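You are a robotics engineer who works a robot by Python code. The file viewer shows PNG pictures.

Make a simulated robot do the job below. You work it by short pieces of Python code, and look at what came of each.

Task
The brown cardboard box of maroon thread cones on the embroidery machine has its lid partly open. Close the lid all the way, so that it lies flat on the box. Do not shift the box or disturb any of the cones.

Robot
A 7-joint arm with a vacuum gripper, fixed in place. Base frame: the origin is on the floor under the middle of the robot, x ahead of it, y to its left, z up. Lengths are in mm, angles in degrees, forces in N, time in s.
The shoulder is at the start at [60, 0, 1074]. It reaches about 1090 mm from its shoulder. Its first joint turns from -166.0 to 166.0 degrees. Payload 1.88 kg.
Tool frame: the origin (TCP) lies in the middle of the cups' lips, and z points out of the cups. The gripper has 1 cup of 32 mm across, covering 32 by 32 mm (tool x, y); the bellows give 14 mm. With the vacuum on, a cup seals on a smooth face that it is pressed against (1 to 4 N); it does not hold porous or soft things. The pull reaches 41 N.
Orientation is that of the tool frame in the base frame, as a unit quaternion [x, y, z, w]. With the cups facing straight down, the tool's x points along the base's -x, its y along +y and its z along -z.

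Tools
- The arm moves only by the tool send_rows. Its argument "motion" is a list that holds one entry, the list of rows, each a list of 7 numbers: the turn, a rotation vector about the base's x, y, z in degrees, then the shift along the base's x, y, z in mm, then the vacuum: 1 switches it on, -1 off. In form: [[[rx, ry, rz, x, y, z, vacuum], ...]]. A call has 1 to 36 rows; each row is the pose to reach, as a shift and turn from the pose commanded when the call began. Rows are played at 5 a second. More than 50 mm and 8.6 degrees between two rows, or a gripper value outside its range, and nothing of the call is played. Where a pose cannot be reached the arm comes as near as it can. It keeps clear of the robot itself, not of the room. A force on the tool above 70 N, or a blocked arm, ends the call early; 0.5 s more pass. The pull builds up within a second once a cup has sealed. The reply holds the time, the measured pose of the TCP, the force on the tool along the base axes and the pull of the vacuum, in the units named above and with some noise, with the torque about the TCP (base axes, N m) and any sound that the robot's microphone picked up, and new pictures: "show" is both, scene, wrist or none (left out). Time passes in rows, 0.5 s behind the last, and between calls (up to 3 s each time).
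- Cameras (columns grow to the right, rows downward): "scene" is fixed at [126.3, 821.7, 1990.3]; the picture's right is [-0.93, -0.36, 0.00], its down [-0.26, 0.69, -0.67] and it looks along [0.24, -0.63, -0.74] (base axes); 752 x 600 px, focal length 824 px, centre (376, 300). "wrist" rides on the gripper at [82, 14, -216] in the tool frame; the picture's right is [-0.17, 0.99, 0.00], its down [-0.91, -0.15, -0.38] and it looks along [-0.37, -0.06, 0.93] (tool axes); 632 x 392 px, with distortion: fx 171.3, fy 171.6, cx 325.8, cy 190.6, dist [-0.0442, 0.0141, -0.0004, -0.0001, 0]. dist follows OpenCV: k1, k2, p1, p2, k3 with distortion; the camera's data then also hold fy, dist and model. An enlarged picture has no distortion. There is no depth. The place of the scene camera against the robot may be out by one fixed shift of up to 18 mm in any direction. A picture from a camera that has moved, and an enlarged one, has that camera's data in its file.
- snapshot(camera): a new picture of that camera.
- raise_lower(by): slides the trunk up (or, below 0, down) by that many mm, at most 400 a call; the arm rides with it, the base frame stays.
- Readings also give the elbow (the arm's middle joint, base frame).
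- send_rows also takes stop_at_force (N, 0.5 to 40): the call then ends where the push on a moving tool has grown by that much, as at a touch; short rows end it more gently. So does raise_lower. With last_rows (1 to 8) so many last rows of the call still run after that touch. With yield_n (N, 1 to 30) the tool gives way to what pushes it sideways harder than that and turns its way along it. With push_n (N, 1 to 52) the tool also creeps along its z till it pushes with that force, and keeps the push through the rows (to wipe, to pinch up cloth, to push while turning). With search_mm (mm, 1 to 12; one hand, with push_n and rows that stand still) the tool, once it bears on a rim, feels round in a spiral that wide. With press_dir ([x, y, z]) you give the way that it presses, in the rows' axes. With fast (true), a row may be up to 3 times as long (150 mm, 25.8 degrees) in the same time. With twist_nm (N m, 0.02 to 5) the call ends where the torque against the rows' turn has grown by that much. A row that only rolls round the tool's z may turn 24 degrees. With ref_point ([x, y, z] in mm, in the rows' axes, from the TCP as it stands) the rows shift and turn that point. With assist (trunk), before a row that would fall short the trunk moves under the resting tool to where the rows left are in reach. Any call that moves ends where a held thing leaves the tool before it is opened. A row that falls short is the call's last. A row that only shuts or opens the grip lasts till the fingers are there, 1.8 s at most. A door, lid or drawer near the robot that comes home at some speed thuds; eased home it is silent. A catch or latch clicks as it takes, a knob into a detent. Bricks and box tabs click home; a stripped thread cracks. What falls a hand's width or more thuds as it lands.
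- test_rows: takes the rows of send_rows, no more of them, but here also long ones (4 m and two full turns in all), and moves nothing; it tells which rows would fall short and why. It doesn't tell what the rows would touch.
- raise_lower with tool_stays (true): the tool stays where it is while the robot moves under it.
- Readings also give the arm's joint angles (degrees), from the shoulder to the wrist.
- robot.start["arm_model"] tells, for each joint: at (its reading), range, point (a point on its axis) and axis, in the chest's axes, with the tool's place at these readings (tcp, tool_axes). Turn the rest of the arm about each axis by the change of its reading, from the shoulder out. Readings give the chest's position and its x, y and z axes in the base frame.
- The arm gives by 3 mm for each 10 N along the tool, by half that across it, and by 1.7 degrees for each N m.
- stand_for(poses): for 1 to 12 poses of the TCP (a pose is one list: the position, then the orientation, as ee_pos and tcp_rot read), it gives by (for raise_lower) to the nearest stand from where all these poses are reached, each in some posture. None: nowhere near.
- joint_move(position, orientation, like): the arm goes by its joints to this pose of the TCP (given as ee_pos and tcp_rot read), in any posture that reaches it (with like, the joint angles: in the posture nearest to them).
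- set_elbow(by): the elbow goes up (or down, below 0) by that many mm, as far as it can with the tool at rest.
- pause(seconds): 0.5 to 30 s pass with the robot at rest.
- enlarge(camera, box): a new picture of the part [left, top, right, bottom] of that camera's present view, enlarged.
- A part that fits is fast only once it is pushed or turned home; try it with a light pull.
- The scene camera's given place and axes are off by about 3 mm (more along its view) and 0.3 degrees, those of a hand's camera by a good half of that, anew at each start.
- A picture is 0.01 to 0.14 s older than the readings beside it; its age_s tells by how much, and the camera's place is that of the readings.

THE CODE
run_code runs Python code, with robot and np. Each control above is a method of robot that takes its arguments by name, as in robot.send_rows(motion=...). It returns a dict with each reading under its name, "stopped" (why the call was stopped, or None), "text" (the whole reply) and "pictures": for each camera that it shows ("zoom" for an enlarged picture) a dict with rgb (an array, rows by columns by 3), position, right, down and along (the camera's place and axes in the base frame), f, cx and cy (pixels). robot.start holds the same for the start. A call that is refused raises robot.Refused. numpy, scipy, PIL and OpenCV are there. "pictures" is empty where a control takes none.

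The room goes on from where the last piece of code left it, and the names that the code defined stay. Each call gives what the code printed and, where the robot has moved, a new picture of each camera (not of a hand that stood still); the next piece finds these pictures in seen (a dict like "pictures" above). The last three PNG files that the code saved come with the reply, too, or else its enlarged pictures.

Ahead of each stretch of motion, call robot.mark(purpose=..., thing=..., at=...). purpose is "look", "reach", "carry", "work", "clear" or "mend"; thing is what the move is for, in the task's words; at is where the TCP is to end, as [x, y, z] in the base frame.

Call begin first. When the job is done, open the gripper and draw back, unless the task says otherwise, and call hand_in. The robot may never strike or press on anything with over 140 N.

Request:
begin()

```text
The code runs in /workdir/runs/start0.
time: 0.0
ee_pos: [385.2, 6.8, 1279.5]
tcp_rot: [0.0, 1.0, 0.0, -0.001]
wrist_force: [-0.8, 0.1, 0.1]
wrist_torque: [-0.02, 0.0, -0.01]
pull: 0.0
joint angles: [-1.0, -5.1, -13.1, 96.8, -44.7, 126.5, -43.7]
elbow: [19.6, -4.0, 1470.5]
trunk travel left (down, up): [-517.0, 73.0]
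chest position: [0.3, -0.6, 1073.5]
chest axes: [[1.0, 0.0, 0.0], [0.0, 1.0, -0.0004], [0.0, 0.0004, 1.0]]
at 0 s; pictures: scene, wrist
```

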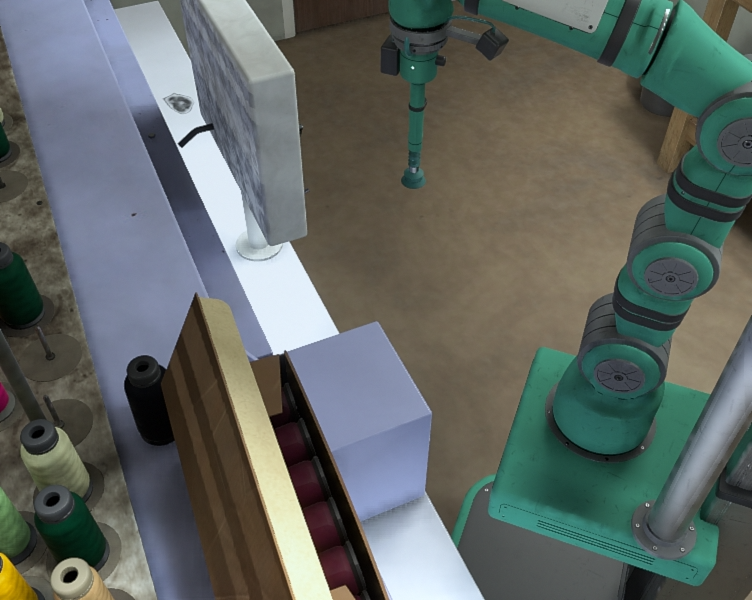

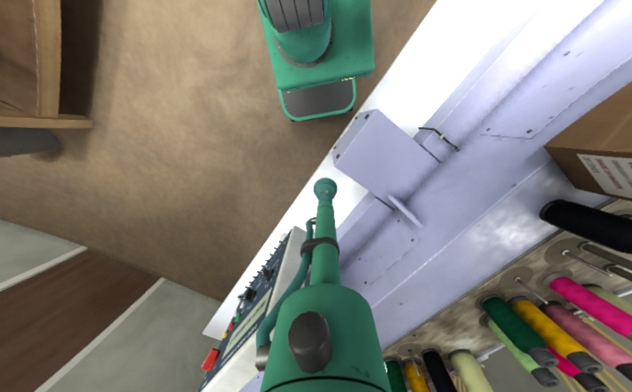

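```python
s=robot.start
print({k:v for k,v in s.items() if k not in('pictures',)})
for c,p in s['pictures'].items():
    print(c,{k:v for k,v in p.items() if k!='rgb'})
from PIL import Image
z1=robot.enlarge(camera='scene',box=[120,270,450,600])
z2=robot.enlarge(camera='wrist',box=[472,60,632,260])
for z in (z1,z2):
    print({k:v for k,v in z['pictures']['zoom'].items() if k!='rgb'}, z['pictures']['zoom']['rgb'].shape)
```

```text
{'stopped': None, 'text': 'time: 0.0\nee_pos: [385.2, 6.8, 1279.5]\ntcp_rot: [0.0, 1.0, 0.0, -0.001]\nwrist_force: [-0.8, 0.1, 0.1]\nwrist_torque: [-0.02, 0.0, -0.01]\npull: 0.0\njoint angles: [-1.0, -5.1, -13.1, 96.8, -44.7, 126.5, -43.7]\nelbow: [19.6, -4.0, 1470.5]\ntrunk travel left (down, up): [-517.0, 73.0]\nchest position: [0.3, -0.6, 1073.5]\nchest axes: [[1.0, 0.0, 0.0], [0.0, 1.0, -0.0004], [0.0, 0.0004, 1.0]]', 'time': 0.0, 'ee_pos': [385.2, 6.8, 1279.5], 'tcp_rot': [0.0, 1.0, 0.0, -0.001], 'wrist_force': [-0.8, 0.1, 0.1], 'wrist_torque': [-0.02, 0.0, -0.01], 'pull': 0.0, 'joint angles': [-1.0, -5.1, -13.1, 96.8, -44.7, 126.5, -43.7], 'elbow': [19.6, -4.0, 1470.5], 'trunk travel left (down, up)': [-517.0, 73.0], 'chest position': [0.3, -0.6, 1073.5], 'chest axes': [[1.0, 0.0, 0.0], [0.0, 1.0, -0.0004], [0.0, 0.0004, 1.0]], 'arm_model': {'at': [-1.02, -5.08, -13.06, 96.81, -44.74, 126.5, -43.72], 'range': [[-164.0, 164.0], [-84.0, 118.0], [-26.0, 95.0], [2.0, 147.0], [-164.0, 164.0], [-164.0, 164.0], [-172.0, 172.0]], 'point': [[60.0, -0.3, -172.4], [60.0, -0.4, 0.6], [42.5, -0.8, 198.1], [18.4, -1.3, 398.8], [130.6, 0.7, 461.6], [385.6, 5.2, 512.7], [385.6, 5.3, 442.7]], 'axis': [[0.0, 0.0004, -1.0], [-0.0178, 0.9998, 0.0004], [-0.0178, 0.9998, 0.0004], [-0.0178, 0.9998, 0.0004], [0.9804, 0.0174, 0.1964], [0.5991, 0.6261, -0.4991],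 [0.0005, 0.0012, -1.0]], 'slides': [False, False, False, False, False, False, False], 'tcp': [385.7, 5.6, 206.7], 'tool_axes': [[-1.0, 0.0006, -0.0005], [0.0006, 1.0, 0.0011], [0.0005, 0.0012, -1.0]]}}
scene {'position': array([ 126.3,  821.7, 1990.3]), 'right': array([-0.9346, -0.3558,  0.    ]), 'down': array([-0.2626,  0.6897, -0.6748]), 'along': array([ 0.2401, -0.6307, -0.738 ]), 'f': 824.2, 'cx': 376.0, 'cy': 300.0, 'age_s': 0.08}
wrist {'position': array([ 303.4,   19.7, 1496.4]), 'right': array([ 1.659e-01,  9.862e-01, -3.000e-04]), 'down': array([ 0.9144, -0.1537,  0.3744]), 'along': array([ 0.3692, -0.0624, -0.9273]), 'f': 171.3, 'cx': 325.8, 'cy': 190.6, 'fy': 171.6, 'dist': array([-0.0442,  0.0141, -0.0004, -0.0001,  0.    ]), 'model': 'radial', 'age_s': 0.053}
{'position': array([ 126.3,  821.7, 1990.3]), 'right': array([-0.9346, -0.3558,  0.    ]), 'down': array([-0.2626,  0.6897, -0.6748]), 'along': array([ 0.2401, -0.6307, -0.738 ]), 'f': 1498.6, 'cx': 541.5, 'cy': 54.5, 'age_s': 0.08} (600, 752, 3)
{'position': array([ 303.4,   19.7, 1496.4]), 'right': array([ 1.659e-01,  9.862e-01, -3.000e-04]), 'down': array([ 0.9144, -0.1537,  0.3744]), 'along': array([ 0.3692, -0.0624, -0.9273]), 'f': 322.9, 'cx': -74.5, 'cy': 254.1, 'age_s': 0.053} (389, 632, 3)
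at 0 s; pictures: 002_zoom.png, 003_zoom.png
```

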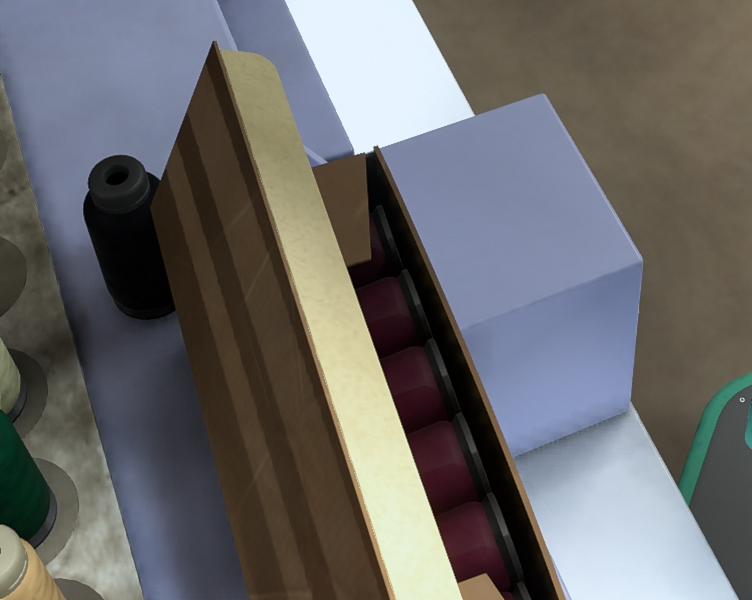

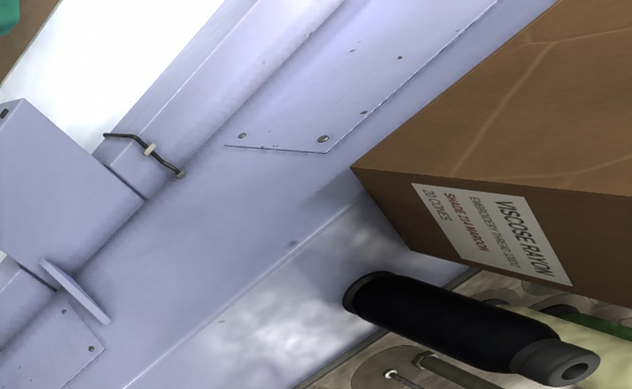

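```python
z1=robot.enlarge(camera='scene',box=[150,280,310,440])
z2=robot.enlarge(camera='scene',box=[270,480,420,600])
z3=robot.enlarge(camera='wrist',box=[316,0,632,392])
for z in (z1,z2,z3):
    print({k:v for k,v in z['pictures']['zoom'].items() if k!='rgb'}, z['pictures']['zoom']['rgb'].shape)
```

```text
{'position': array([ 126.3,  821.7, 1990.3]), 'right': array([-0.9346, -0.3558,  0.    ]), 'down': array([-0.2626,  0.6897, -0.6748]), 'along': array([ 0.2401, -0.6307, -0.738 ]), 'f': 3090.9, 'cx': 923.5, 'cy': 75.0, 'age_s': 0.08} (600, 752, 3)
{'position': array([ 126.3,  821.7, 1990.3]), 'right': array([-0.9346, -0.3558,  0.    ]), 'down': array([-0.2626,  0.6897, -0.6748]), 'along': array([ 0.2401, -0.6307, -0.738 ]), 'f': 4121.2, 'cx': 531.0, 'cy': -900.0, 'age_s': 0.08} (600, 752, 3)
{'position': array([ 303.4,   19.7, 1496.4]), 'right': array([ 1.659e-01,  9.862e-01, -3.000e-04]), 'down': array([ 0.9144, -0.1537,  0.3744]), 'along': array([ 0.3692, -0.0624, -0.9273]), 'f': 164.6, 'cx': 271.8, 'cy': 188.9, 'age_s': 0.053} (389, 632, 3)
at 0 s; pictures: 004_zoom.png, 005_zoom.png, 006_zoom.png
```

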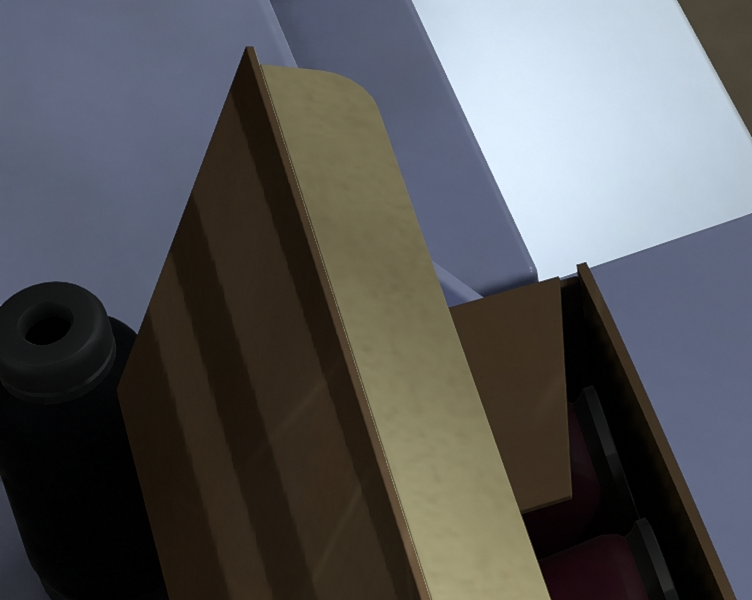

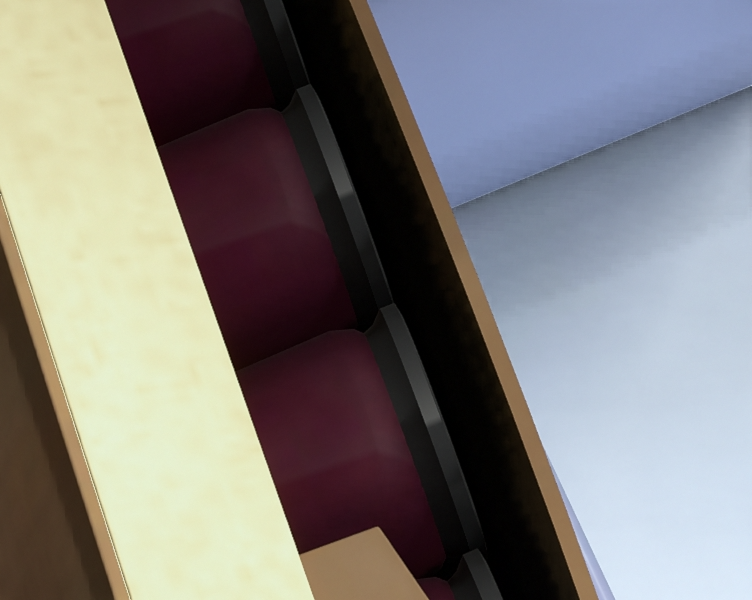

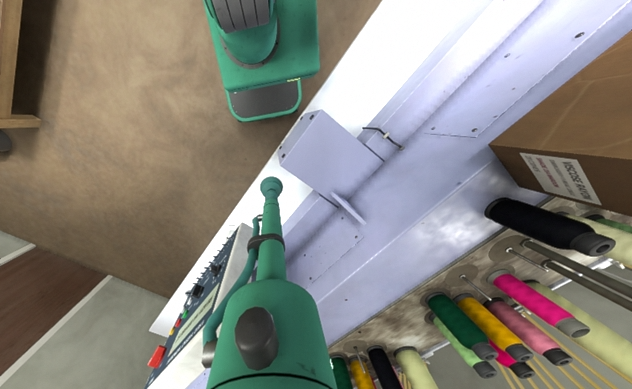

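```python
import cv2
def ray(p,u,v):
    if 'dist' in p and p.get('dist') is not None:
        K=np.array([[p['f'],0,p['cx']],[0,p.get('fy',p['f']),p['cy']],[0,0,1]])
        x,y=cv2.undistortPointsIter(np.array([[[u,v]]],float),K,np.array(p['dist']),None,None,(3,100,1e-9))[0,0]
    else:
        x=(u-p['cx'])/p['f'];y=(v-p['cy'])/p['f']
    d=np.array(p['right'])*x+np.array(p['down'])*y+np.array(p['along'])
    return np.array(p['position'],float),d/np.linalg.norm(d)
def tri(*rs):
    A=np.zeros((3,3));b=np.zeros(3)
    for o,d in rs:
        M=np.eye(3)-np.outer(d,d);A+=M;b+=M@o
    X=np.linalg.solve(A,b)
    return X,[np.linalg.norm(np.cross(X-o,d)) for o,d in rs]
def onz(r,z):
    o,d=r;return o+d*(z-o[2])/d[2]
def proj(p,X):
    X=np.atleast_2d(X)-np.array(p['position'])
    c=np.stack([X@np.array(p['right']),X@np.array(p['down']),X@np.array(p['along'])],1)
    x=c[:,0]/c[:,2];y=c[:,1]/c[:,2]
    if p.get('dist') is not None:
        k1,k2,p1,p2,k3=p['dist'];r2=x*x+y*y;f=1+k1*r2+k2*r2**2+k3*r2**3
        x,y=x*f+2*p1*x*y+p2*(r2+2*x*x),y*f+p1*(r2+2*y*y)+2*p2*x*y
    return np.stack([p['f']*x+p['cx'],p.get('fy',p['f'])*y+p['cy']],1)
np.set_printoptions(precision=1,suppress=True)
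S=s['pictures']['scene'];W=s['pictures']['wrist']
def cam(b,f,cx,cy): return dict(position=b['position'],right=b['right'],down=b['down'],along=b['along'],f=f,cx=cx,cy=cy)
S2=cam(S,1498.6,541.5,54.5);W3=cam(W,322.9,-74.5,254.1);S4=cam(S,3090.9,923.5,75.0);S5=cam(S,4121.2,531,-900)
print('black top',tri(ray(S4,46,322),ray(W3,575,365)))
zw=robot.enlarge(camera='wrist',box=[520,70,632,210])['pictures']['zoom']
print({k:v for k,v in zw.items() if k!='rgb'})
zw2=robot.enlarge(camera='wrist',box=[320,90,480,240])['pictures']['zoom']
print({k:v for k,v in zw2.items() if k!='rgb'})
```

```text
black top (array([ 528.1,  425.4, 1325.1]), [np.float64(4.425910063777624), np.float64(4.4259100637776365)])
{'position': array([ 303.4,   19.7, 1496.4]), 'right': array([ 0.2,  1. , -0. ]), 'down': array([ 0.9, -0.2,  0.4]), 'along': array([ 0.4, -0.1, -0.9]), 'f': 461.6, 'cx': -366.4, 'cy': 335.0, 'age_s': 0.053}
{'position': array([ 303.4,   19.7, 1496.4]), 'right': array([ 0.2,  1. , -0. ]), 'down': array([ 0.9, -0.2,  0.4]), 'along': array([ 0.4, -0.1, -0.9]), 'f': 431.4, 'cx': 122.5, 'cy': 261.1, 'age_s': 0.053}
at 0 s; pictures: 007_zoom.png, 008_zoom.png
```

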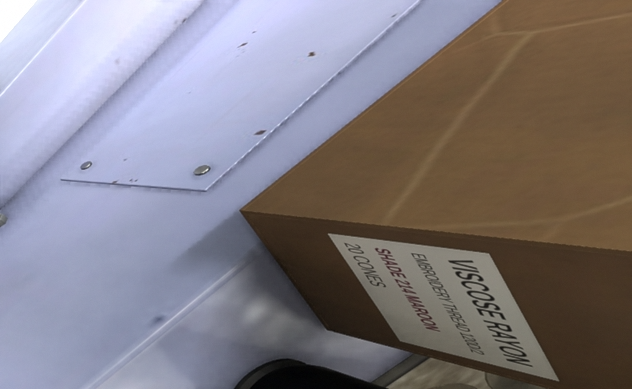

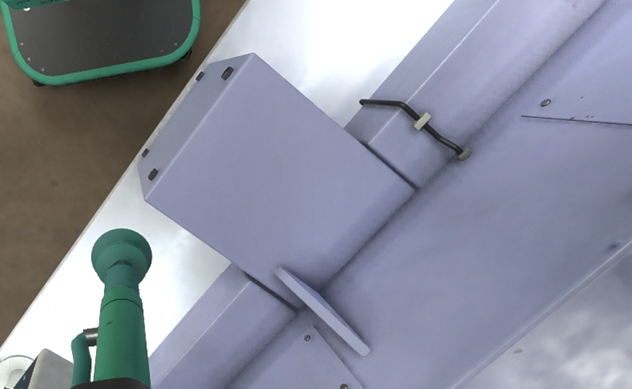

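```python
W7=zw
o,d1=ray(W7,241,210);_,d2=ray(W7,630,249)
n=np.cross(d1,d2);n/=np.linalg.norm(n);print('plane n',n*100)
oo,dd=ray(S4,586,264)
t=((o-oo)@n)/(dd@n);C=oo+t*dd;print('top front corner',C)
zt=C[2]
# bottom corner
t=np.linalg.norm(C[:2]-o[:2])/np.linalg.norm(d1[:2]);B=o+t*d1;print('bottom',B)
B2=onz(ray(W7,327,329),B[2]);print('bottom back',B2,np.linalg.norm(B2-B))
B3=onz(ray(W7,500,1),B[2]);print('bottom along',B3,(B3-B)/np.linalg.norm(B3-B)*100)
print('cone base',onz(ray(W3,365,297),B[2]))
for nm,r in dict(front_edge1=ray(S4,752,600),fe2=ray(S5,368,0),fe3=ray(S5,606,598),hinge0=ray(S4,118,388),hinge1=ray(S4,166,598),hinge2=ray(S2,249,598),dust0=ray(S4,559,278),dust1=ray(S4,572,497),dust2=ray(S4,451,307),dustB=ray(S5,378,527),dustB2=ray(S5,300,553)).items():
    print(nm,onz(r,zt))
print('lid corner ray',[onz(ray(S4,249,47),z) for z in (1400,1450,1500,1550)])
```

```text
plane n [ 96.7 -25.6   0.1]
top front corner [ 395.8  367.4 1346.2]
bottom [ 395.9  367.4 1216.2]
bottom back [ 485.6  446.6 1216.2] 119.68021400082672
bottom along [ 307.8  463.7 1216.2] [-67.5  73.8   0. ]
cone base [ 532.1  421.6 1216.2]
front_edge1 [ 313.1  448.7 1346.2]
fe2 [ 286.1  482.7 1346.2]
fe3 [ 209.9  568.6 1346.2]
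hinge0 [ 491.4  447.8 1346.2]
hinge1 [ 447.3  499.1 1346.2]
hinge2 [ 340.8  617.8 1346.2]
dust0 [ 400.5  374.3 1346.2]
dust1 [ 367.2  436.8 1346.2]
dust2 [ 423.   393.3 1346.2]
dustB [ 248.2  570.7 1346.2]
dustB2 [ 258.2  579.1 1346.2]
lid corner ray [array([ 486.4,  370.6, 1400. ]), array([ 455.9,  408.8, 1450. ]), array([ 425.4,  447. , 1500. ]), array([ 394.9,  485.2, 1550. ])]
at 0 s; pictures: none, as the robot has not moved
```

```python
from scipy.spatial.transform import Rotation as R
a=np.radians(41.8)
wv=np.array([np.cos(a),np.sin(a),0]);uv=np.array([-np.sin(a),np.cos(a),0]);zv=np.array([0,0,1.])
O=np.array([C[0],C[1],0])
def tb(X): X=np.array(X)-O;return np.array([X@uv,X@wv,X[2]])
def fb(u,w,z): return O+u*uv+w*wv+z*zv
def onu(r,u):
    o,d=r;t=(u-(o-O)@uv)/(d@uv);return o+t*d
print('cam',tb(S['position']),'shoulder',tb([60,0,1074]),'tcp',tb(s['ee_pos']))
for nm,r in dict(fe1=ray(S4,745,598),fe2=ray(S5,368,0),fe3=ray(S5,600,598),hinge0=ray(S4,118,388),hinge1=ray(S4,166,598),hinge2=ray(S2,249,598),dust0=ray(S4,559,278),dust1=ray(S4,572,497),dust2=ray(S4,451,307),dustB=ray(S5,378,527),dustB2=ray(S5,300,553),dustB3=ray(S5,428,598)).items():
    print(nm,tb(onz(r,zt)))
print('lid corner',tb(onu(ray(S4,249,47),0)))
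print('flap root',tb(onu(ray(S4,261,66),6)),'flap tip',tb(onu(ray(S4,320,70),6)),tb(onu(ray(S4,366,74),6)))
for p in [(308,85),(392,303),(475,550)]: print('cone',tb(onz(ray(S5,*p),zt-10)))
for p in [(255,250),(85,388)]: print('beam edge',tb(onz(ray(W7,*p),1216)))
for p in [(152,598),(60,240),(0,20),(215,300),(90,0),(42,420)]: print('beam scene',tb(onz(ray(S,*p),1216)))
print('black',tb([528,425,1325]))
R0=R.from_quat(s['tcp_rot'])
def ori(tilt,yaw=41.8,side=0):
    # tilt>0: tool points away from robot (+w)
    return R.from_rotvec(np.radians(side)*wv)*R.from_rotvec(-np.radians(tilt)*uv)*R.from_euler('z',yaw,degrees=True)*R.from_quat([0,1,0,0])
print(ori(20).apply([0,0,1])@wv, ori(0,side=10).apply([0,0,1])@uv)
for u in (100,150):
  for tilt in (0,10,15,20,25,30):
    out=[]
    for (w,z) in [(100,1490),(105,1440),(35,1345)]:
        r=robot.stand_for(poses=[list(fb(u,w,z))+list(ori(tilt).as_quat())]);out.append(r['text'])
    print(u,tilt,out)
```

```text
cam [ 518.3  101.9 1990.3] shoulder [ -50.  -495.2 1074. ] tcp [-261.7 -248.3 1279.5]
fe1 [ 114.5   -6.  1346.2]
fe2 [ 159.1   -4.9 1346.2]
fe3 [ 273.5   -3.6 1346.2]
hinge0 [  -3.8  124.8 1346.2]
hinge1 [  63.9  126.2 1346.2]
hinge2 [ 223.3  125.9 1346.2]
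dust0 [   2.     8.1 1346.2]
dust1 [  70.8   25.  1346.2]
dust2 [   1.2   37.5 1346.2]
dustB [ 250.    25.4 1346.2]
dustB2 [ 249.5   38.5 1346.2]
dustB3 [ 263.8   21.9 1346.2]
lid corner [   0.    72.9 1459.4]
flap root [   6.    71.5 1458.4] flap tip [   6.    58.4 1451.9] [   6.    48.  1446.4]
cone [ 165.7    9.  1336.2]
cone [ 209.8    9.  1336.2]
cone [ 255.1   10.8 1336.2]
beam edge [  -5.8   30.9 1216. ]
beam edge [-123.1   36.6 1216. ]
beam scene [ 141.2  186.9 1216. ]
beam scene [-400.6  211.4 1216. ]
beam scene [-1045.5   246.4  1216. ]
beam scene [-216.2   40.  1216. ]
beam scene [-1062.4    80.8  1216. ]
beam scene [-106.5  264.4 1216. ]
black [ -45.2  136.9 1325. ]
0.3420201433256687 0.17364817766693036
100 0 ['by: None', 'by: None', 'by: None']
100 10 ['by: None', 'by: None', 'by: None']
100 15 ['by: None', 'by: None', 'by: 0.0']
100 20 ['by: None', 'by: None', 'by: 0.0']
100 25 ['by: None', 'by: None', 'by: 0.0']
100 30 ['by: None', 'by: None', 'by: 0.0']
150 0 ['by: None', 'by: None', 'by: None']
150 10 ['by: None', 'by: None', 'by: None']
150 15 ['by: None', 'by: None', 'by: None']
150 20 ['by: None', 'by: None', 'by: 0.0']
150 25 ['by: None', 'by: None', 'by: 0.0']
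150 30 ['by: None', 'by: None', 'by: 0.0']
at 0 s; pictures: scene, wrist
```

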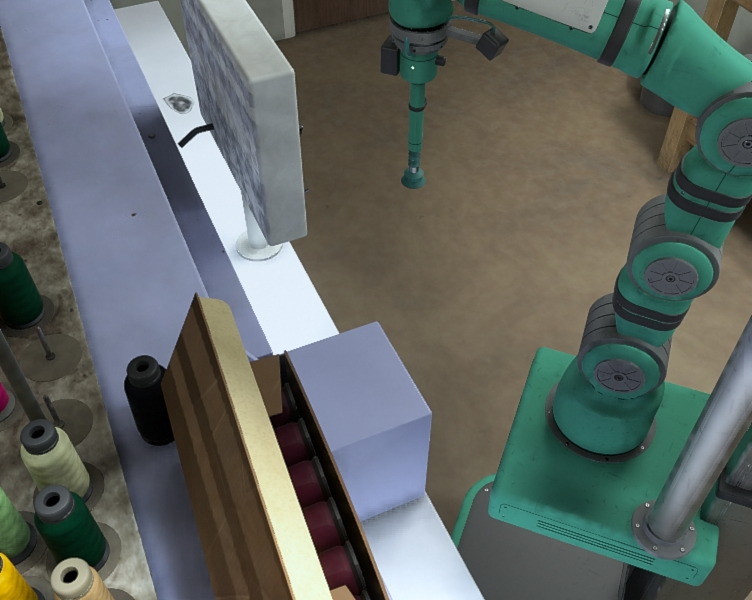

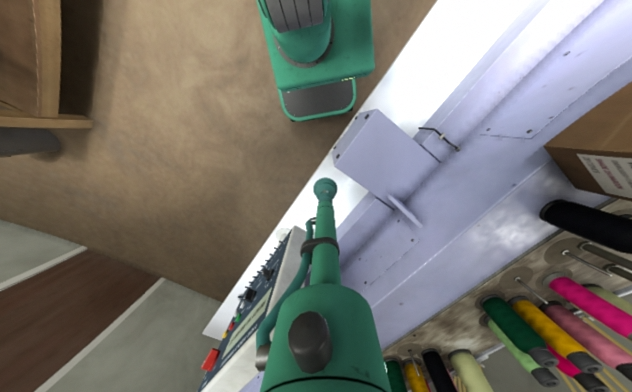

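```python
P0=np.array(s['ee_pos'])
def row(P,Rm,Pc,Rc,v=-1): return list((Rm*Rc.inv()).as_rotvec(degrees=True))+list(np.array(P)-Pc)+[v]
def wd(P,Rm,tr=70): return np.linalg.norm(np.array(P)-Rm.apply([0,0,306])-np.array([60,0,1074+tr]))
for u,w,z,tilt in [(100,35,1345,0),(150,35,1345,0),(150,35,1345,5),(100,105,1440,20),(100,105,1440,25),(100,105,1440,30),(100,105,1440,35),(100,100,1480,35),(100,100,1480,40)]:
    P=fb(u,w,z)
    r=robot.test_rows(motion=[[row(P-[0,0,70],ori(tilt),P0,R0)]])
    print(u,w,z,tilt,round(wd(P,ori(tilt))),r['text'])
```

```text
100 35 1345 0 749 every row is in reach
150 35 1345 0 760 every row is in reach
150 35 1345 5 741 every row is in reach
100 105 1440 20 780 every row is in reach
100 105 1440 25 757 every row is in reach
100 105 1440 30 733 every row is in reach
100 105 1440 35 708 every row is in reach
100 100 1480 35 737 every row is in reach
100 100 1480 40 712 every row is in reach
at 0 s; pictures: scene, wrist
```

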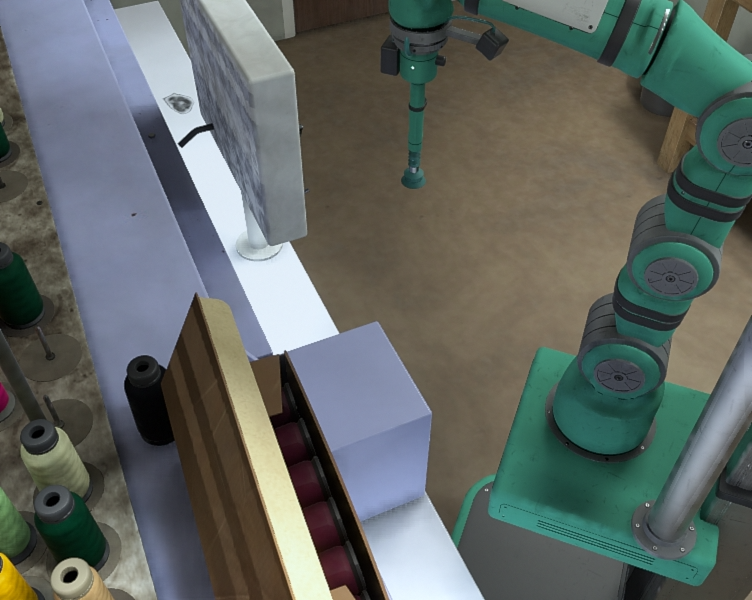

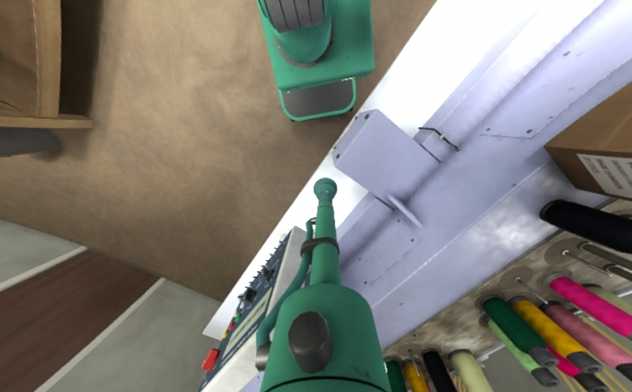

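```python
z1=robot.enlarge(camera='scene',box=[350,80,480,200])['pictures']['zoom']
z2=robot.enlarge(camera='scene',box=[340,0,540,200])['pictures']['zoom']
z3=robot.enlarge(camera='wrist',box=[260,165,400,300])['pictures']['zoom']
for z in (z1,z2,z3): print(z['f'],z['cx'],z['cy'],proj(z,[P0,P0+[0,0,50],P0+[0,0,100],P0+[0,0,150],P0+[0,0,200]]))
```

```text
4121.2 181.0 1100.0 [[ 360.6  537. ]
 [ 366.9  386.7]
 [ 373.5  225.7]
 [ 380.7   52.6]
 [ 388.4 -133.8]]
2472.7 184.0 900.0 [[291.8 562.2]
 [295.5 472. ]
 [299.5 375.4]
 [303.8 271.6]
 [308.5 159.7]]
485.1 303.6 72.8 [[305.5  63.5]
 [305.9 110.1]
 [306.7 187.7]
 [308.1 342.5]
 [312.5 805. ]]
at 0 s; pictures: 056_zoom.png, 057_zoom.png, 058_zoom.png
```

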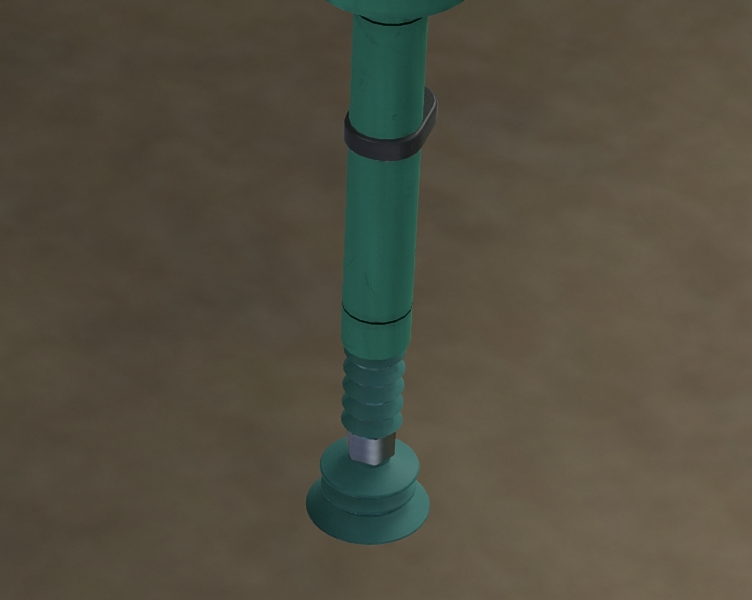

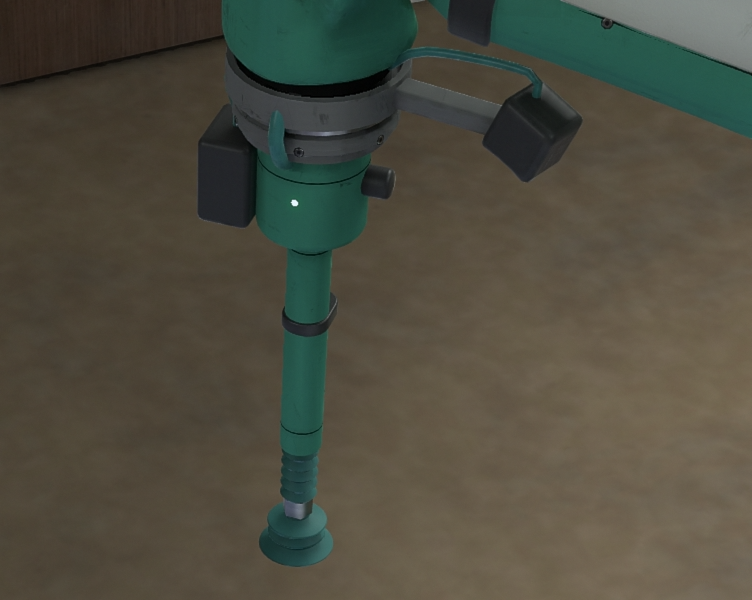

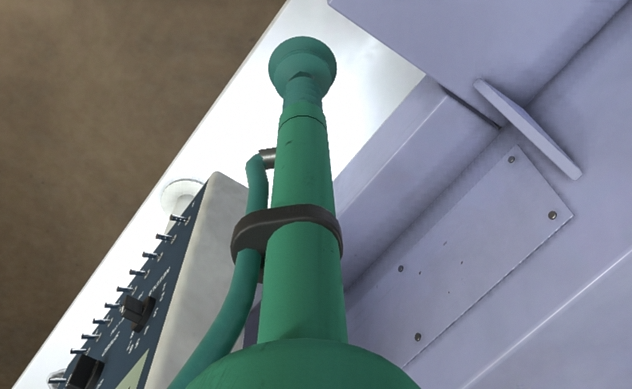

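```python
from scipy.spatial.transform import Slerp
T1=fb(120,0,1495);R1=ori(30)
robot.mark(purpose='reach',thing='lid of the brown cardboard box',at=[float(x) for x in T1])
r=robot.raise_lower(by=70);print(r['text'])
Pc=np.array(r['ee_pos']);Rc=R.from_quat(r['tcp_rot'])
N=18;sl=Slerp([0,1],R.concatenate([Rc,R1]))
rows=[]
for i in range(1,N+1):
    t=0.5-0.5*np.cos(np.pi*i/N)
    rows.append([float(x) for x in row(Pc+(T1-Pc)*t,sl(t),Pc,Rc)])
tt=robot.test_rows(motion=[rows]);print(tt['text'])
if 'every row is in reach' in tt['text']:
    r=robot.send_rows(motion=[rows]);print(r['text'],T1,R1.as_quat().round(3).tolist())
```

```text
time: 1.4
ee_pos: [385.5, 6.1, 1348.1]
tcp_rot: [0.0, 1.0, 0.0, -0.001]
wrist_force: [0.2, -1.3, 0.0]
wrist_torque: [0.01, 0.0, -0.01]
pull: 0.0
joint angles: [-1.1, -5.1, -13.0, 96.8, -44.8, 126.6, -43.7]
elbow: [18.8, -1.4, 1542.8]
trunk travel left (down, up): [-587.0, 3.0]
chest position: [0.2, 0.3, 1141.4]
chest axes: [[1.0, 0.0, 0.0], [0.0, 1.0, -0.0004], [0.0, 0.0004, 1.0]]
every row is in reach
time: 6.2
ee_pos: [316.4, 457.1, 1497.0]
tcp_rot: [-0.344, 0.903, 0.094, 0.24]
wrist_force: [-0.4, -0.2, -0.7]
wrist_torque: [0.01, -0.02, 0.01]
pull: 0.1
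joint angles: [-67.9, 11.9, -15.3, 63.4, -49.5, 112.9, -14.5]
elbow: [87.9, 62.2, 1536.9]
joints allow a turn about the tool's z of: [180.0, -150.0]
trunk travel left (down, up): [-587.0, 3.0]
chest position: [-0.5, 0.6, 1143.1]
chest axes: [[1.0, 0.0, 0.0002], [0.0, 1.0, -0.0009], [-0.0002, 0.0009, 1.0]] [ 315.8  456.8 1495. ] [-0.345, 0.902, 0.092, 0.242]
at 6 s; pictures: scene, wrist
```

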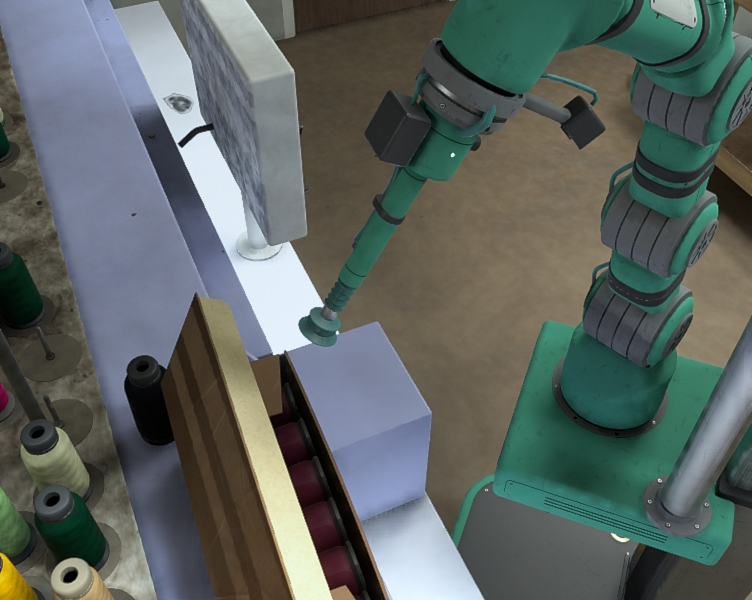

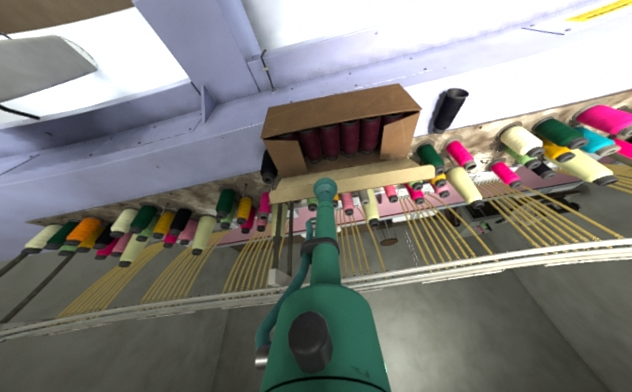

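```python
P1=np.array(r['ee_pos']);Rm1=R.from_quat(r['tcp_rot'])
Wb=seen['wrist']
A=robot.enlarge(camera='wrist',box=[250,75,450,215])['pictures']['zoom']
Bz=robot.enlarge(camera='wrist',box=[250,100,340,210])['pictures']['zoom']
Cz=robot.enlarge(camera='scene',box=[240,270,390,390])['pictures']['zoom']
print(proj(Cz,P1))
for nm,z in (('A',A),('B',Bz)):
    Image.fromarray(z['rgb']).resize((z['rgb'].shape[1]*2,z['rgb'].shape[0]*2),Image.LANCZOS).save(nm+'.png')
Image.fromarray(Cz['rgb']).save('C.png')
```

```text
[[372.1 352.9]]
at 6 s; pictures: A.png, B.png, C.png
```

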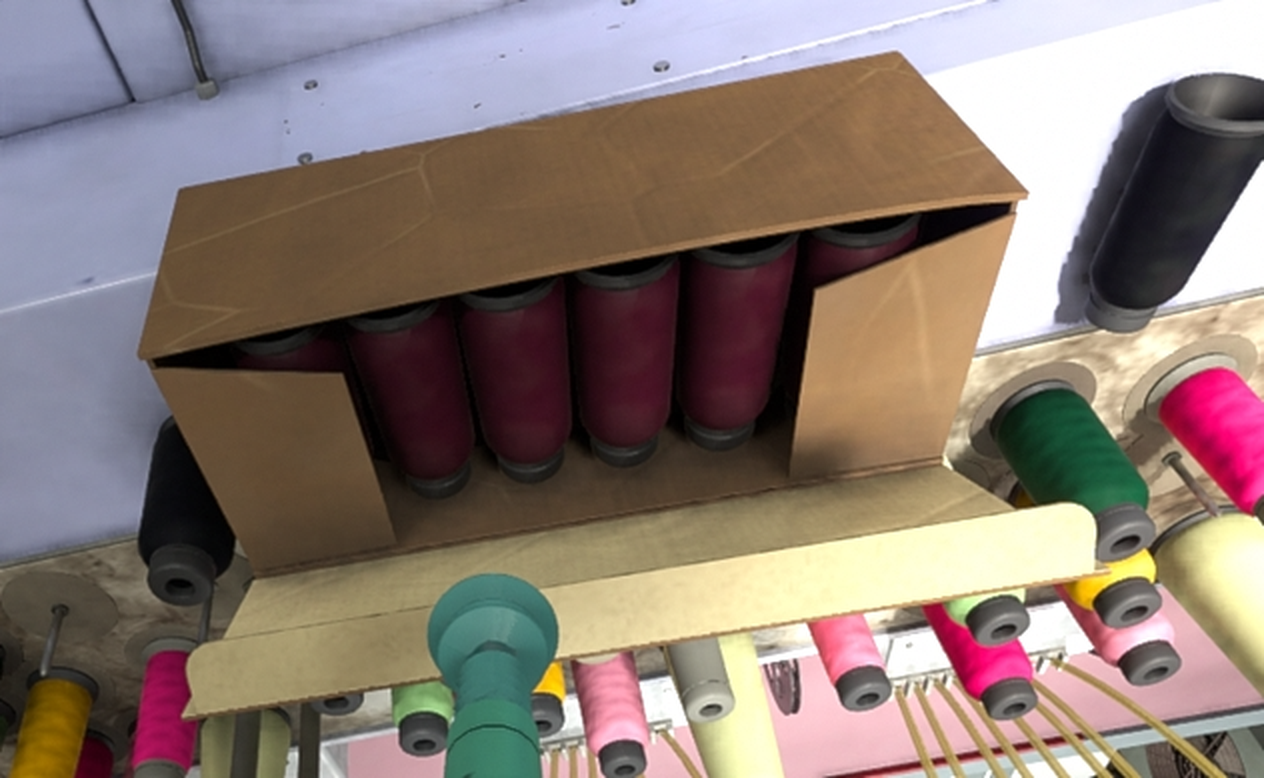

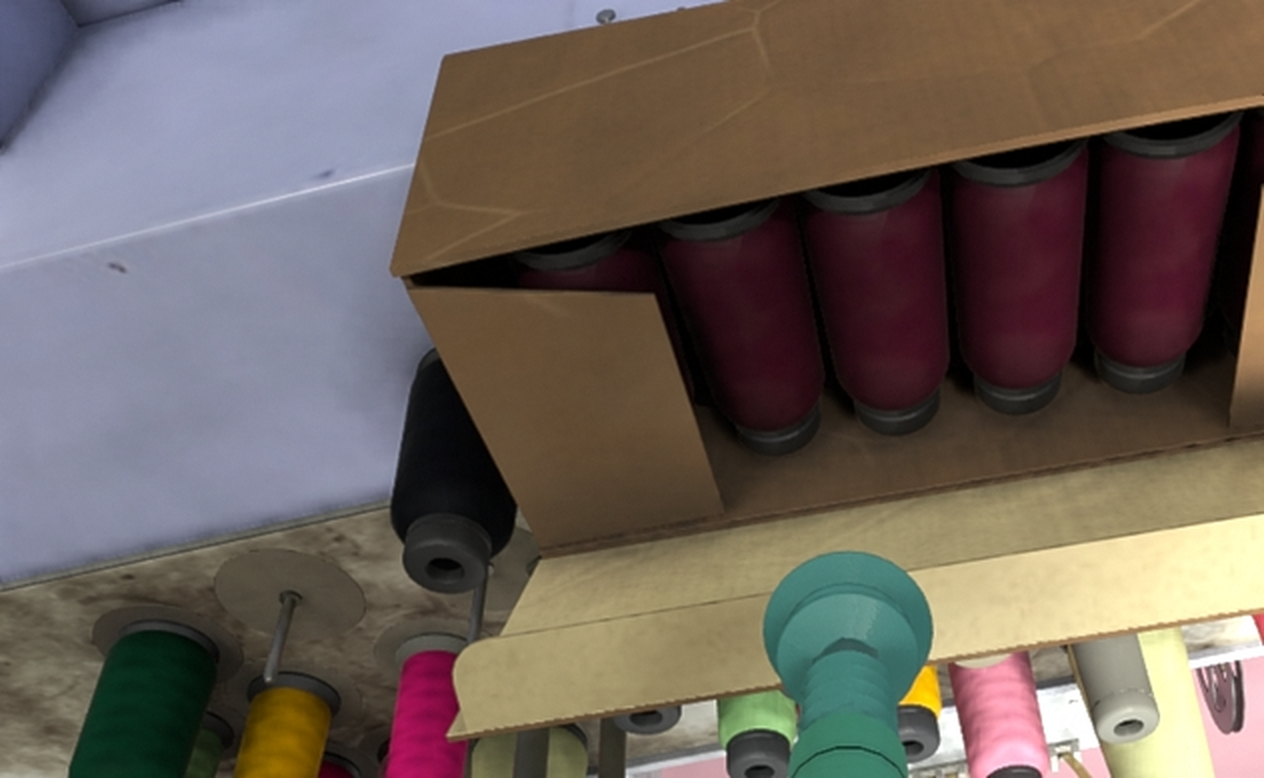

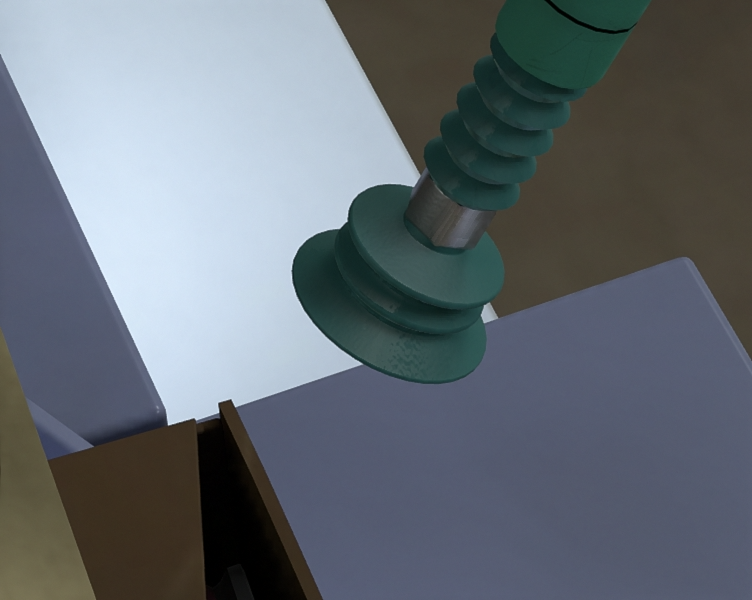

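```python
from scipy.optimize import least_squares
Z1=cam(S,4121.2,181,1100)
def sh(c,d): c=dict(c);c['position']=np.array(c['position'])+d;return c
def model(x):
    cx,cy,zt_,ang,L,D,H,th,LL=x[3:]
    w=np.array([np.cos(np.radians(ang)),np.sin(np.radians(ang)),0]);u=np.array([-w[1],w[0],0])
    c=np.array([cx,cy,zt_]);h=c+D*w;l=h+LL*(-w*np.cos(np.radians(th))+zv*np.sin(np.radians(th)))
    return dict(c0=c,c1=c+L*u,b0=c-H*zv,b1=c+L*u-H*zv,h0=h,h1=h+L*u,l0=l,l1=l+L*u,bb0=h-H*zv)
def res(x):
    d=x[:3];m=model(x);o=[]
    def add(c,X,p):
        oo,dd=ray(c,*p);o.extend(np.cross(X-oo,dd))
    add(sh(Z1,d),P0,(368,503));add(sh(Cz,d),P1,(389,306))
    add(sh(Cz,d),m['c0'],(232,400));add(sh(S4,d),m['l0'],(250,47));add(sh(S4,d),m['h0'],(118,388))
    for k,p in dict(c0=(138,354),c1=(1028,193),b0=(179,189),b1=(898,51),l0=(182,716),l1=(1109,571),h0=(252,580),h1=(944,466)).items(): add(A,m[k],(p[0]/2,p[1]/2))
    add(W7,m['b0'],(241,210));add(W7,m['bb0'],(327,329))
    return np.array(o)
f=least_squares(res,[0,0,0,396,367,1346,41.8,320,125,130,65,125]);print(f.x,np.linalg.norm(f.fun.reshape(-1,3),axis=1))
M=model(f.x);dS=f.x[:3]
a=np.radians(f.x[6]);wv=np.array([np.cos(a),np.sin(a),0]);uv=np.array([-np.sin(a),np.cos(a),0]);O=np.array([f.x[3],f.x[4],0]);zt=f.x[5]
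for k,v in M.items(): print(k,v,tb(v))
print('tcp',tb(P1),'shoulder',tb([60,0,1143]))
X,e=tri(ray(sh(S4,dS),250,47),ray(A,91,358));print('lid corner',tb(X),e)
X,e=tri(ray(sh(S4,dS),572,497),ray(A,344/2,374/2));print('dustA tip',tb(X),e)
X,e=tri(ray(sh(S5,dS),378,527),ray(A,814/2,290/2));print('dustB tip',tb(X),e)
X,e=tri(ray(sh(S4,dS),46,322),ray(A,179/2,586/2),ray(W3,575,365));print('black',tb(X),e)
for p in [(0,312),(155,273),(925,77),(1220,3)]: print('beam',tb(onz(ray(A,p[0]/2,p[1]/2),M['b0'][2])))
# flap's free edge: intersect planes in the w-z section
def line2(c,p):
    o,d=ray(c,*p);return np.array([tb(o)[1],o[2]]),np.array([d@wv,d[2]])
def isect(l1,l2):
    t=np.linalg.solve(np.array([l1[1],-l2[1]]).T,l2[0]-l1[0]);return l1[0]+t[0]*l1[1]
print('flap tip',isect(line2(sh(S4,dS),(451,307)),line2(A,(700/2,566/2))),isect(line2(sh(S5,dS),(300,553)),line2(A,(1000/2,514/2))))
print('lid edge',isect(line2(sh(S4,dS),(424,598)),line2(A,(700/2,637/2))),isect(line2(sh(S5,dS),(122,598)),line2(A,(1000/2,590/2))))
print('front',isect(line2(sh(S5,dS),(368,0)),line2(A,(700/2,245/2))))
```

```text
[   2.6   -0.1  -12.1  396.6  370.1 1340.6   41.6  318.   123.4  127.3
   65.3  121.5] [0.9 1.  1.2 0.6 1.3 0.4 0.7 0.7 0.3 0.3 0.2 1.1 0.3 0.5 1.2]
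c0 [ 396.6  370.1 1340.6] [   0.     0.  1340.6]
c1 [ 185.3  607.8 1340.6] [ 318.    -0.  1340.6]
b0 [ 396.6  370.1 1213.4] [   0.     0.  1213.4]
b1 [ 185.3  607.8 1213.4] [ 318.    -0.  1213.4]
h0 [ 488.8  452.1 1340.6] [  -0.   123.4 1340.6]
h1 [ 277.6  689.8 1340.6] [ 318.   123.4 1340.6]
l0 [ 450.9  418.4 1451. ] [  -0.    72.6 1451. ]
l1 [ 239.6  656.  1451. ] [ 318.    72.6 1451. ]
bb0 [ 488.8  452.1 1213.4] [  -0.   123.4 1213.4]
tcp [ 118.3   -2.2 1497. ] shoulder [ -53.  -497.5 1143. ]
lid corner [   0.6   72.3 1451.3] [np.float64(0.26025447614086195), np.float64(0.26025447614086106)]
dustA tip [  70.1   24.7 1338. ] [np.float64(0.11954005369628772), np.float64(0.11954005369630763)]
dustB tip [ 248.3   24.5 1337.8] [np.float64(0.10804576381051087), np.float64(0.10804576381045994)]
black [ -43.6  137.5 1322.4] [np.float64(1.4516035400632403), np.float64(1.088344615193766), np.float64(2.387354903826921)]
beam [-108.5   41.4 1213.4]
beam [ -27.6   36.3 1213.4]
beam [ 332.5   12.6 1213.4]
beam [ 454.5    5.  1213.4]
flap tip [  47.5 1442.5] [  47.6 1440.8]
lid edge [  72.6 1452.2] [  72.3 1452.4]
front [  -4.5 1342.8]
at 6 s; pictures: none, as the robot has not moved
```

```python
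def rect(c,z,ur=(-20,340),wr=(-25,35),k=4):
    us=np.arange(ur[0],ur[1],1/k);ws=np.arange(wr[0],wr[1],1/(2*k))
    U,Wg=np.meshgrid(us,ws)
    X=O+U.reshape(-1,1)*uv+Wg.reshape(-1,1)*wv+z*zv
    p=proj(c,X).astype(np.float32)
    im=cv2.remap(c['rgb'],p[:,0].reshape(U.shape),p[:,1].reshape(U.shape),cv2.INTER_CUBIC)
    y=int(-wr[0]*2*k);im[y,::6]=(0,255,0)
    return im
Sz=robot.enlarge(camera='scene',box=[220,335,450,600])['pictures']['zoom']
Image.fromarray(np.vstack([rect(A,zt),rect(sh(Sz,dS),zt)])).save('rect.png')
HW,HZ=123.4,zt;U=145;RHO=100
def arc(phi,tilt,off=0,rho=RHO):
    p=np.radians(phi);t=np.radians(tilt);e=2.0+off
    w=HW-rho*np.cos(p)+e*np.sin(p)+16*np.cos(t);z=HZ+rho*np.sin(p)+e*np.cos(p)+16*np.sin(t)
    return fb(U,w,z),ori(tilt,41.6)
for phi,t,off in [(65.3,27,7),(65.3,27,0),(50,21,0),(35,15,0),(18,8,0),(0,0,0)]:
    P,Rm=arc(phi,t,off);print(phi,tb(P),round(wd(P,Rm)),robot.test_rows(motion=[[row(P,Rm,P1,Rm1)]])['text'])
```

```text
65.3 [ 145.   104.  1442.5] 761 every row is in reach
65.3 [ 145.    97.7 1439.6] 755 every row is in reach
50 [ 145.    75.6 1424.3] 758 every row is in reach
35 [ 145.    58.1 1403.8] 758 every row is in reach
18 [ 145.    44.8 1375.7] 758 every row is in reach
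0 [ 145.    39.4 1342.6] 763 every row is in reach
at 6 s; pictures: scene, wrist, rect.png
```

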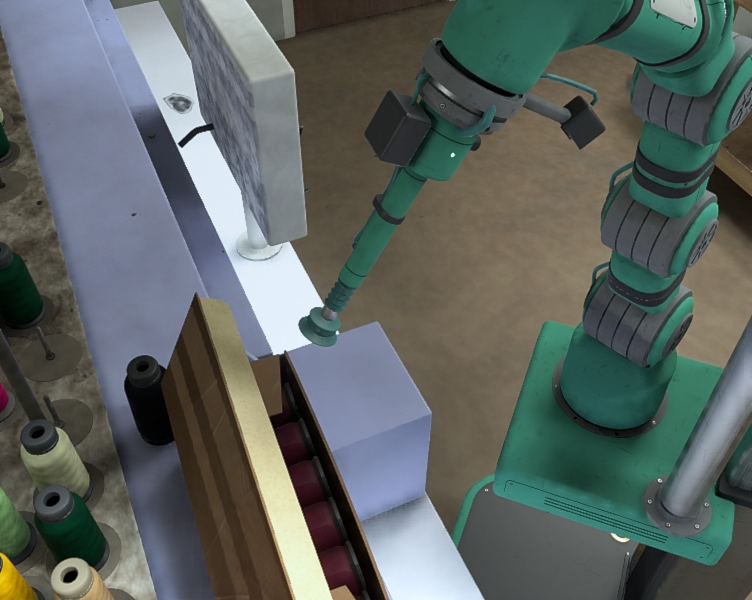

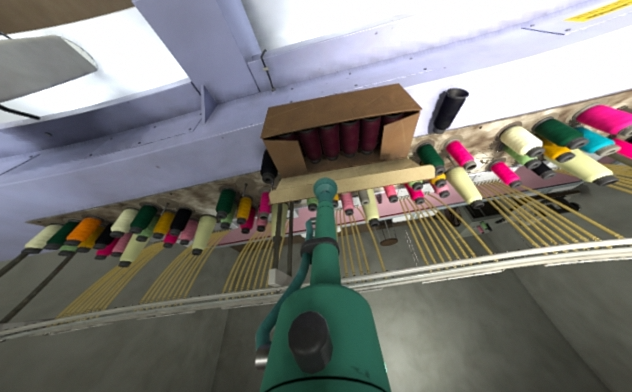

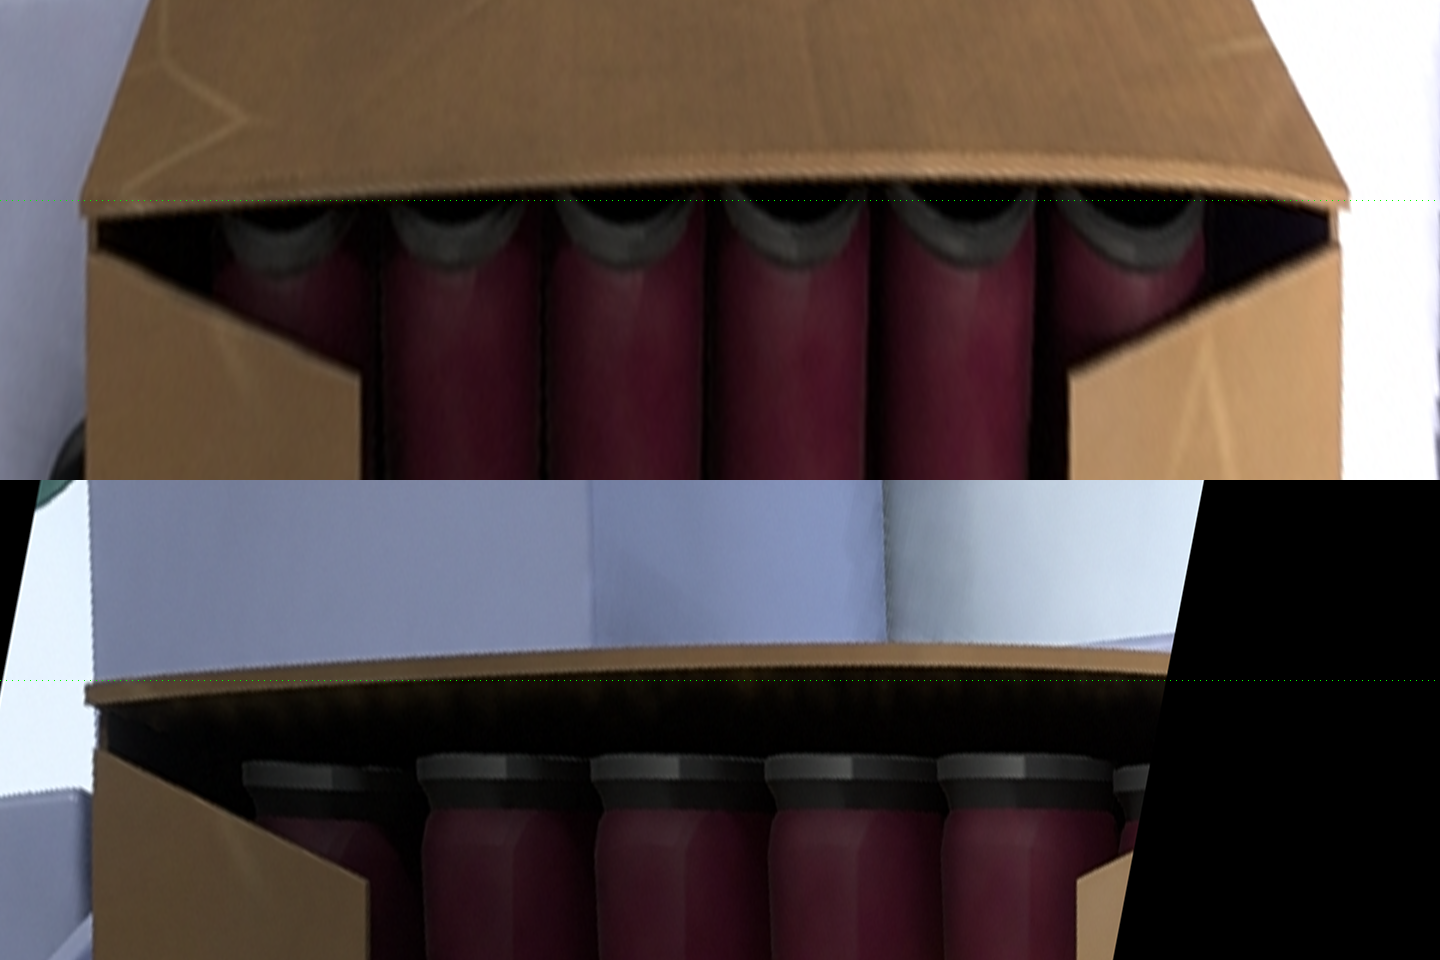

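```python
from scipy.interpolate import PchipInterpolator
Pc,Rc=T1.copy(),R1   # commanded pose
k0=list(tb(T1))+[30]
kn=np.array([k0,[134,52,1487,32],[143,90,1472,31],[145,102,1455,28.5],[145,104,1442.5,27]])
sp=PchipInterpolator([0,0.42,0.73,0.89,1],kn)
N=10;rows=[]
for i in range(1,N+1):
    q=sp(0.5-0.5*np.cos(np.pi*i/N));rows.append([float(x) for x in row(fb(*q[:3]),ori(q[3],41.6),Pc,Rc)])
T2=fb(*kn[-1,:3]);R2=ori(27,41.6)
robot.mark(purpose='reach',thing='lid of the brown cardboard box',at=[float(x) for x in T2])
r=robot.send_rows(motion=[rows]);print(r['text'],tb(r['ee_pos']))
Pc,Rc=T2,R2
if r['stopped'] is None and np.linalg.norm(np.array(r['ee_pos'])-T2)<5:
    def tl(phi): return np.interp(phi,[0,18,35,50,65.3],[0,8,15,21,27])
    rows=[[float(x) for x in row(*arc(phi,tl(phi)),Pc,Rc)] for phi in np.linspace(66.5,16,21)]
    T3,R3=arc(16,tl(16))
    robot.mark(purpose='work',thing='lid of the brown cardboard box',at=[float(x) for x in T3])
    r=robot.send_rows(motion=[rows],stop_at_force=6);print(r['text'],r['stopped'],tb(r['ee_pos']),tb(T3))
    Zw=robot.enlarge(camera='wrist',box=[180,70,480,260])['pictures']['zoom']
    Zs=robot.enlarge(camera='scene',box=[120,300,450,600])['pictures']['zoom']
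```

```text
time: 8.8
ee_pos: [377.8, 546.2, 1443.6]
tcp_rot: [-0.346, 0.909, 0.084, 0.218]
wrist_force: [0.1, 0.7, 0.3]
wrist_torque: [0.0, -0.01, 0.01]
pull: 0.1
joint angles: [-64.7, 28.6, -13.3, 45.6, -48.3, 114.8, -18.0]
elbow: [141.8, 166.9, 1496.4]
joints allow a turn about the tool's z of: [190.0, -150.0]
trunk travel left (down, up): [-587.0, 3.0]
chest position: [-0.3, 0.8, 1143.1]
chest axes: [[1.0, 0.0, 0.0], [0.0, 1.0, -0.0012], [0.0, 0.0012, 1.0]] [ 144.1  102.9 1443.6]
time: 13.7
ee_pos: [333.6, 507.8, 1372.8]
tcp_rot: [-0.355, 0.933, 0.022, 0.06]
wrist_force: [-0.5, -0.6, -0.6]
wrist_torque: [0.0, 0.02, -0.01]
pull: 0.1
joint angles: [-63.1, 30.6, -10.9, 46.4, -54.2, 136.5, -31.2]
elbow: [154.0, 181.8, 1488.0]
joints allow a turn about the tool's z of: [200.0, -140.0]
trunk travel left (down, up): [-587.0, 3.0]
chest position: [-0.2, 1.0, 1143.1]
chest axes: [[1.0, 0.0, -0.0001], [0.0, 1.0, -0.0013], [0.0001, 0.0013, 1.0]] None [ 144.8   44.4 1372.8] [ 145.    43.7 1372.1]
at 14 s; pictures: scene, wrist, 076_zoom.png, 077_zoom.png
```

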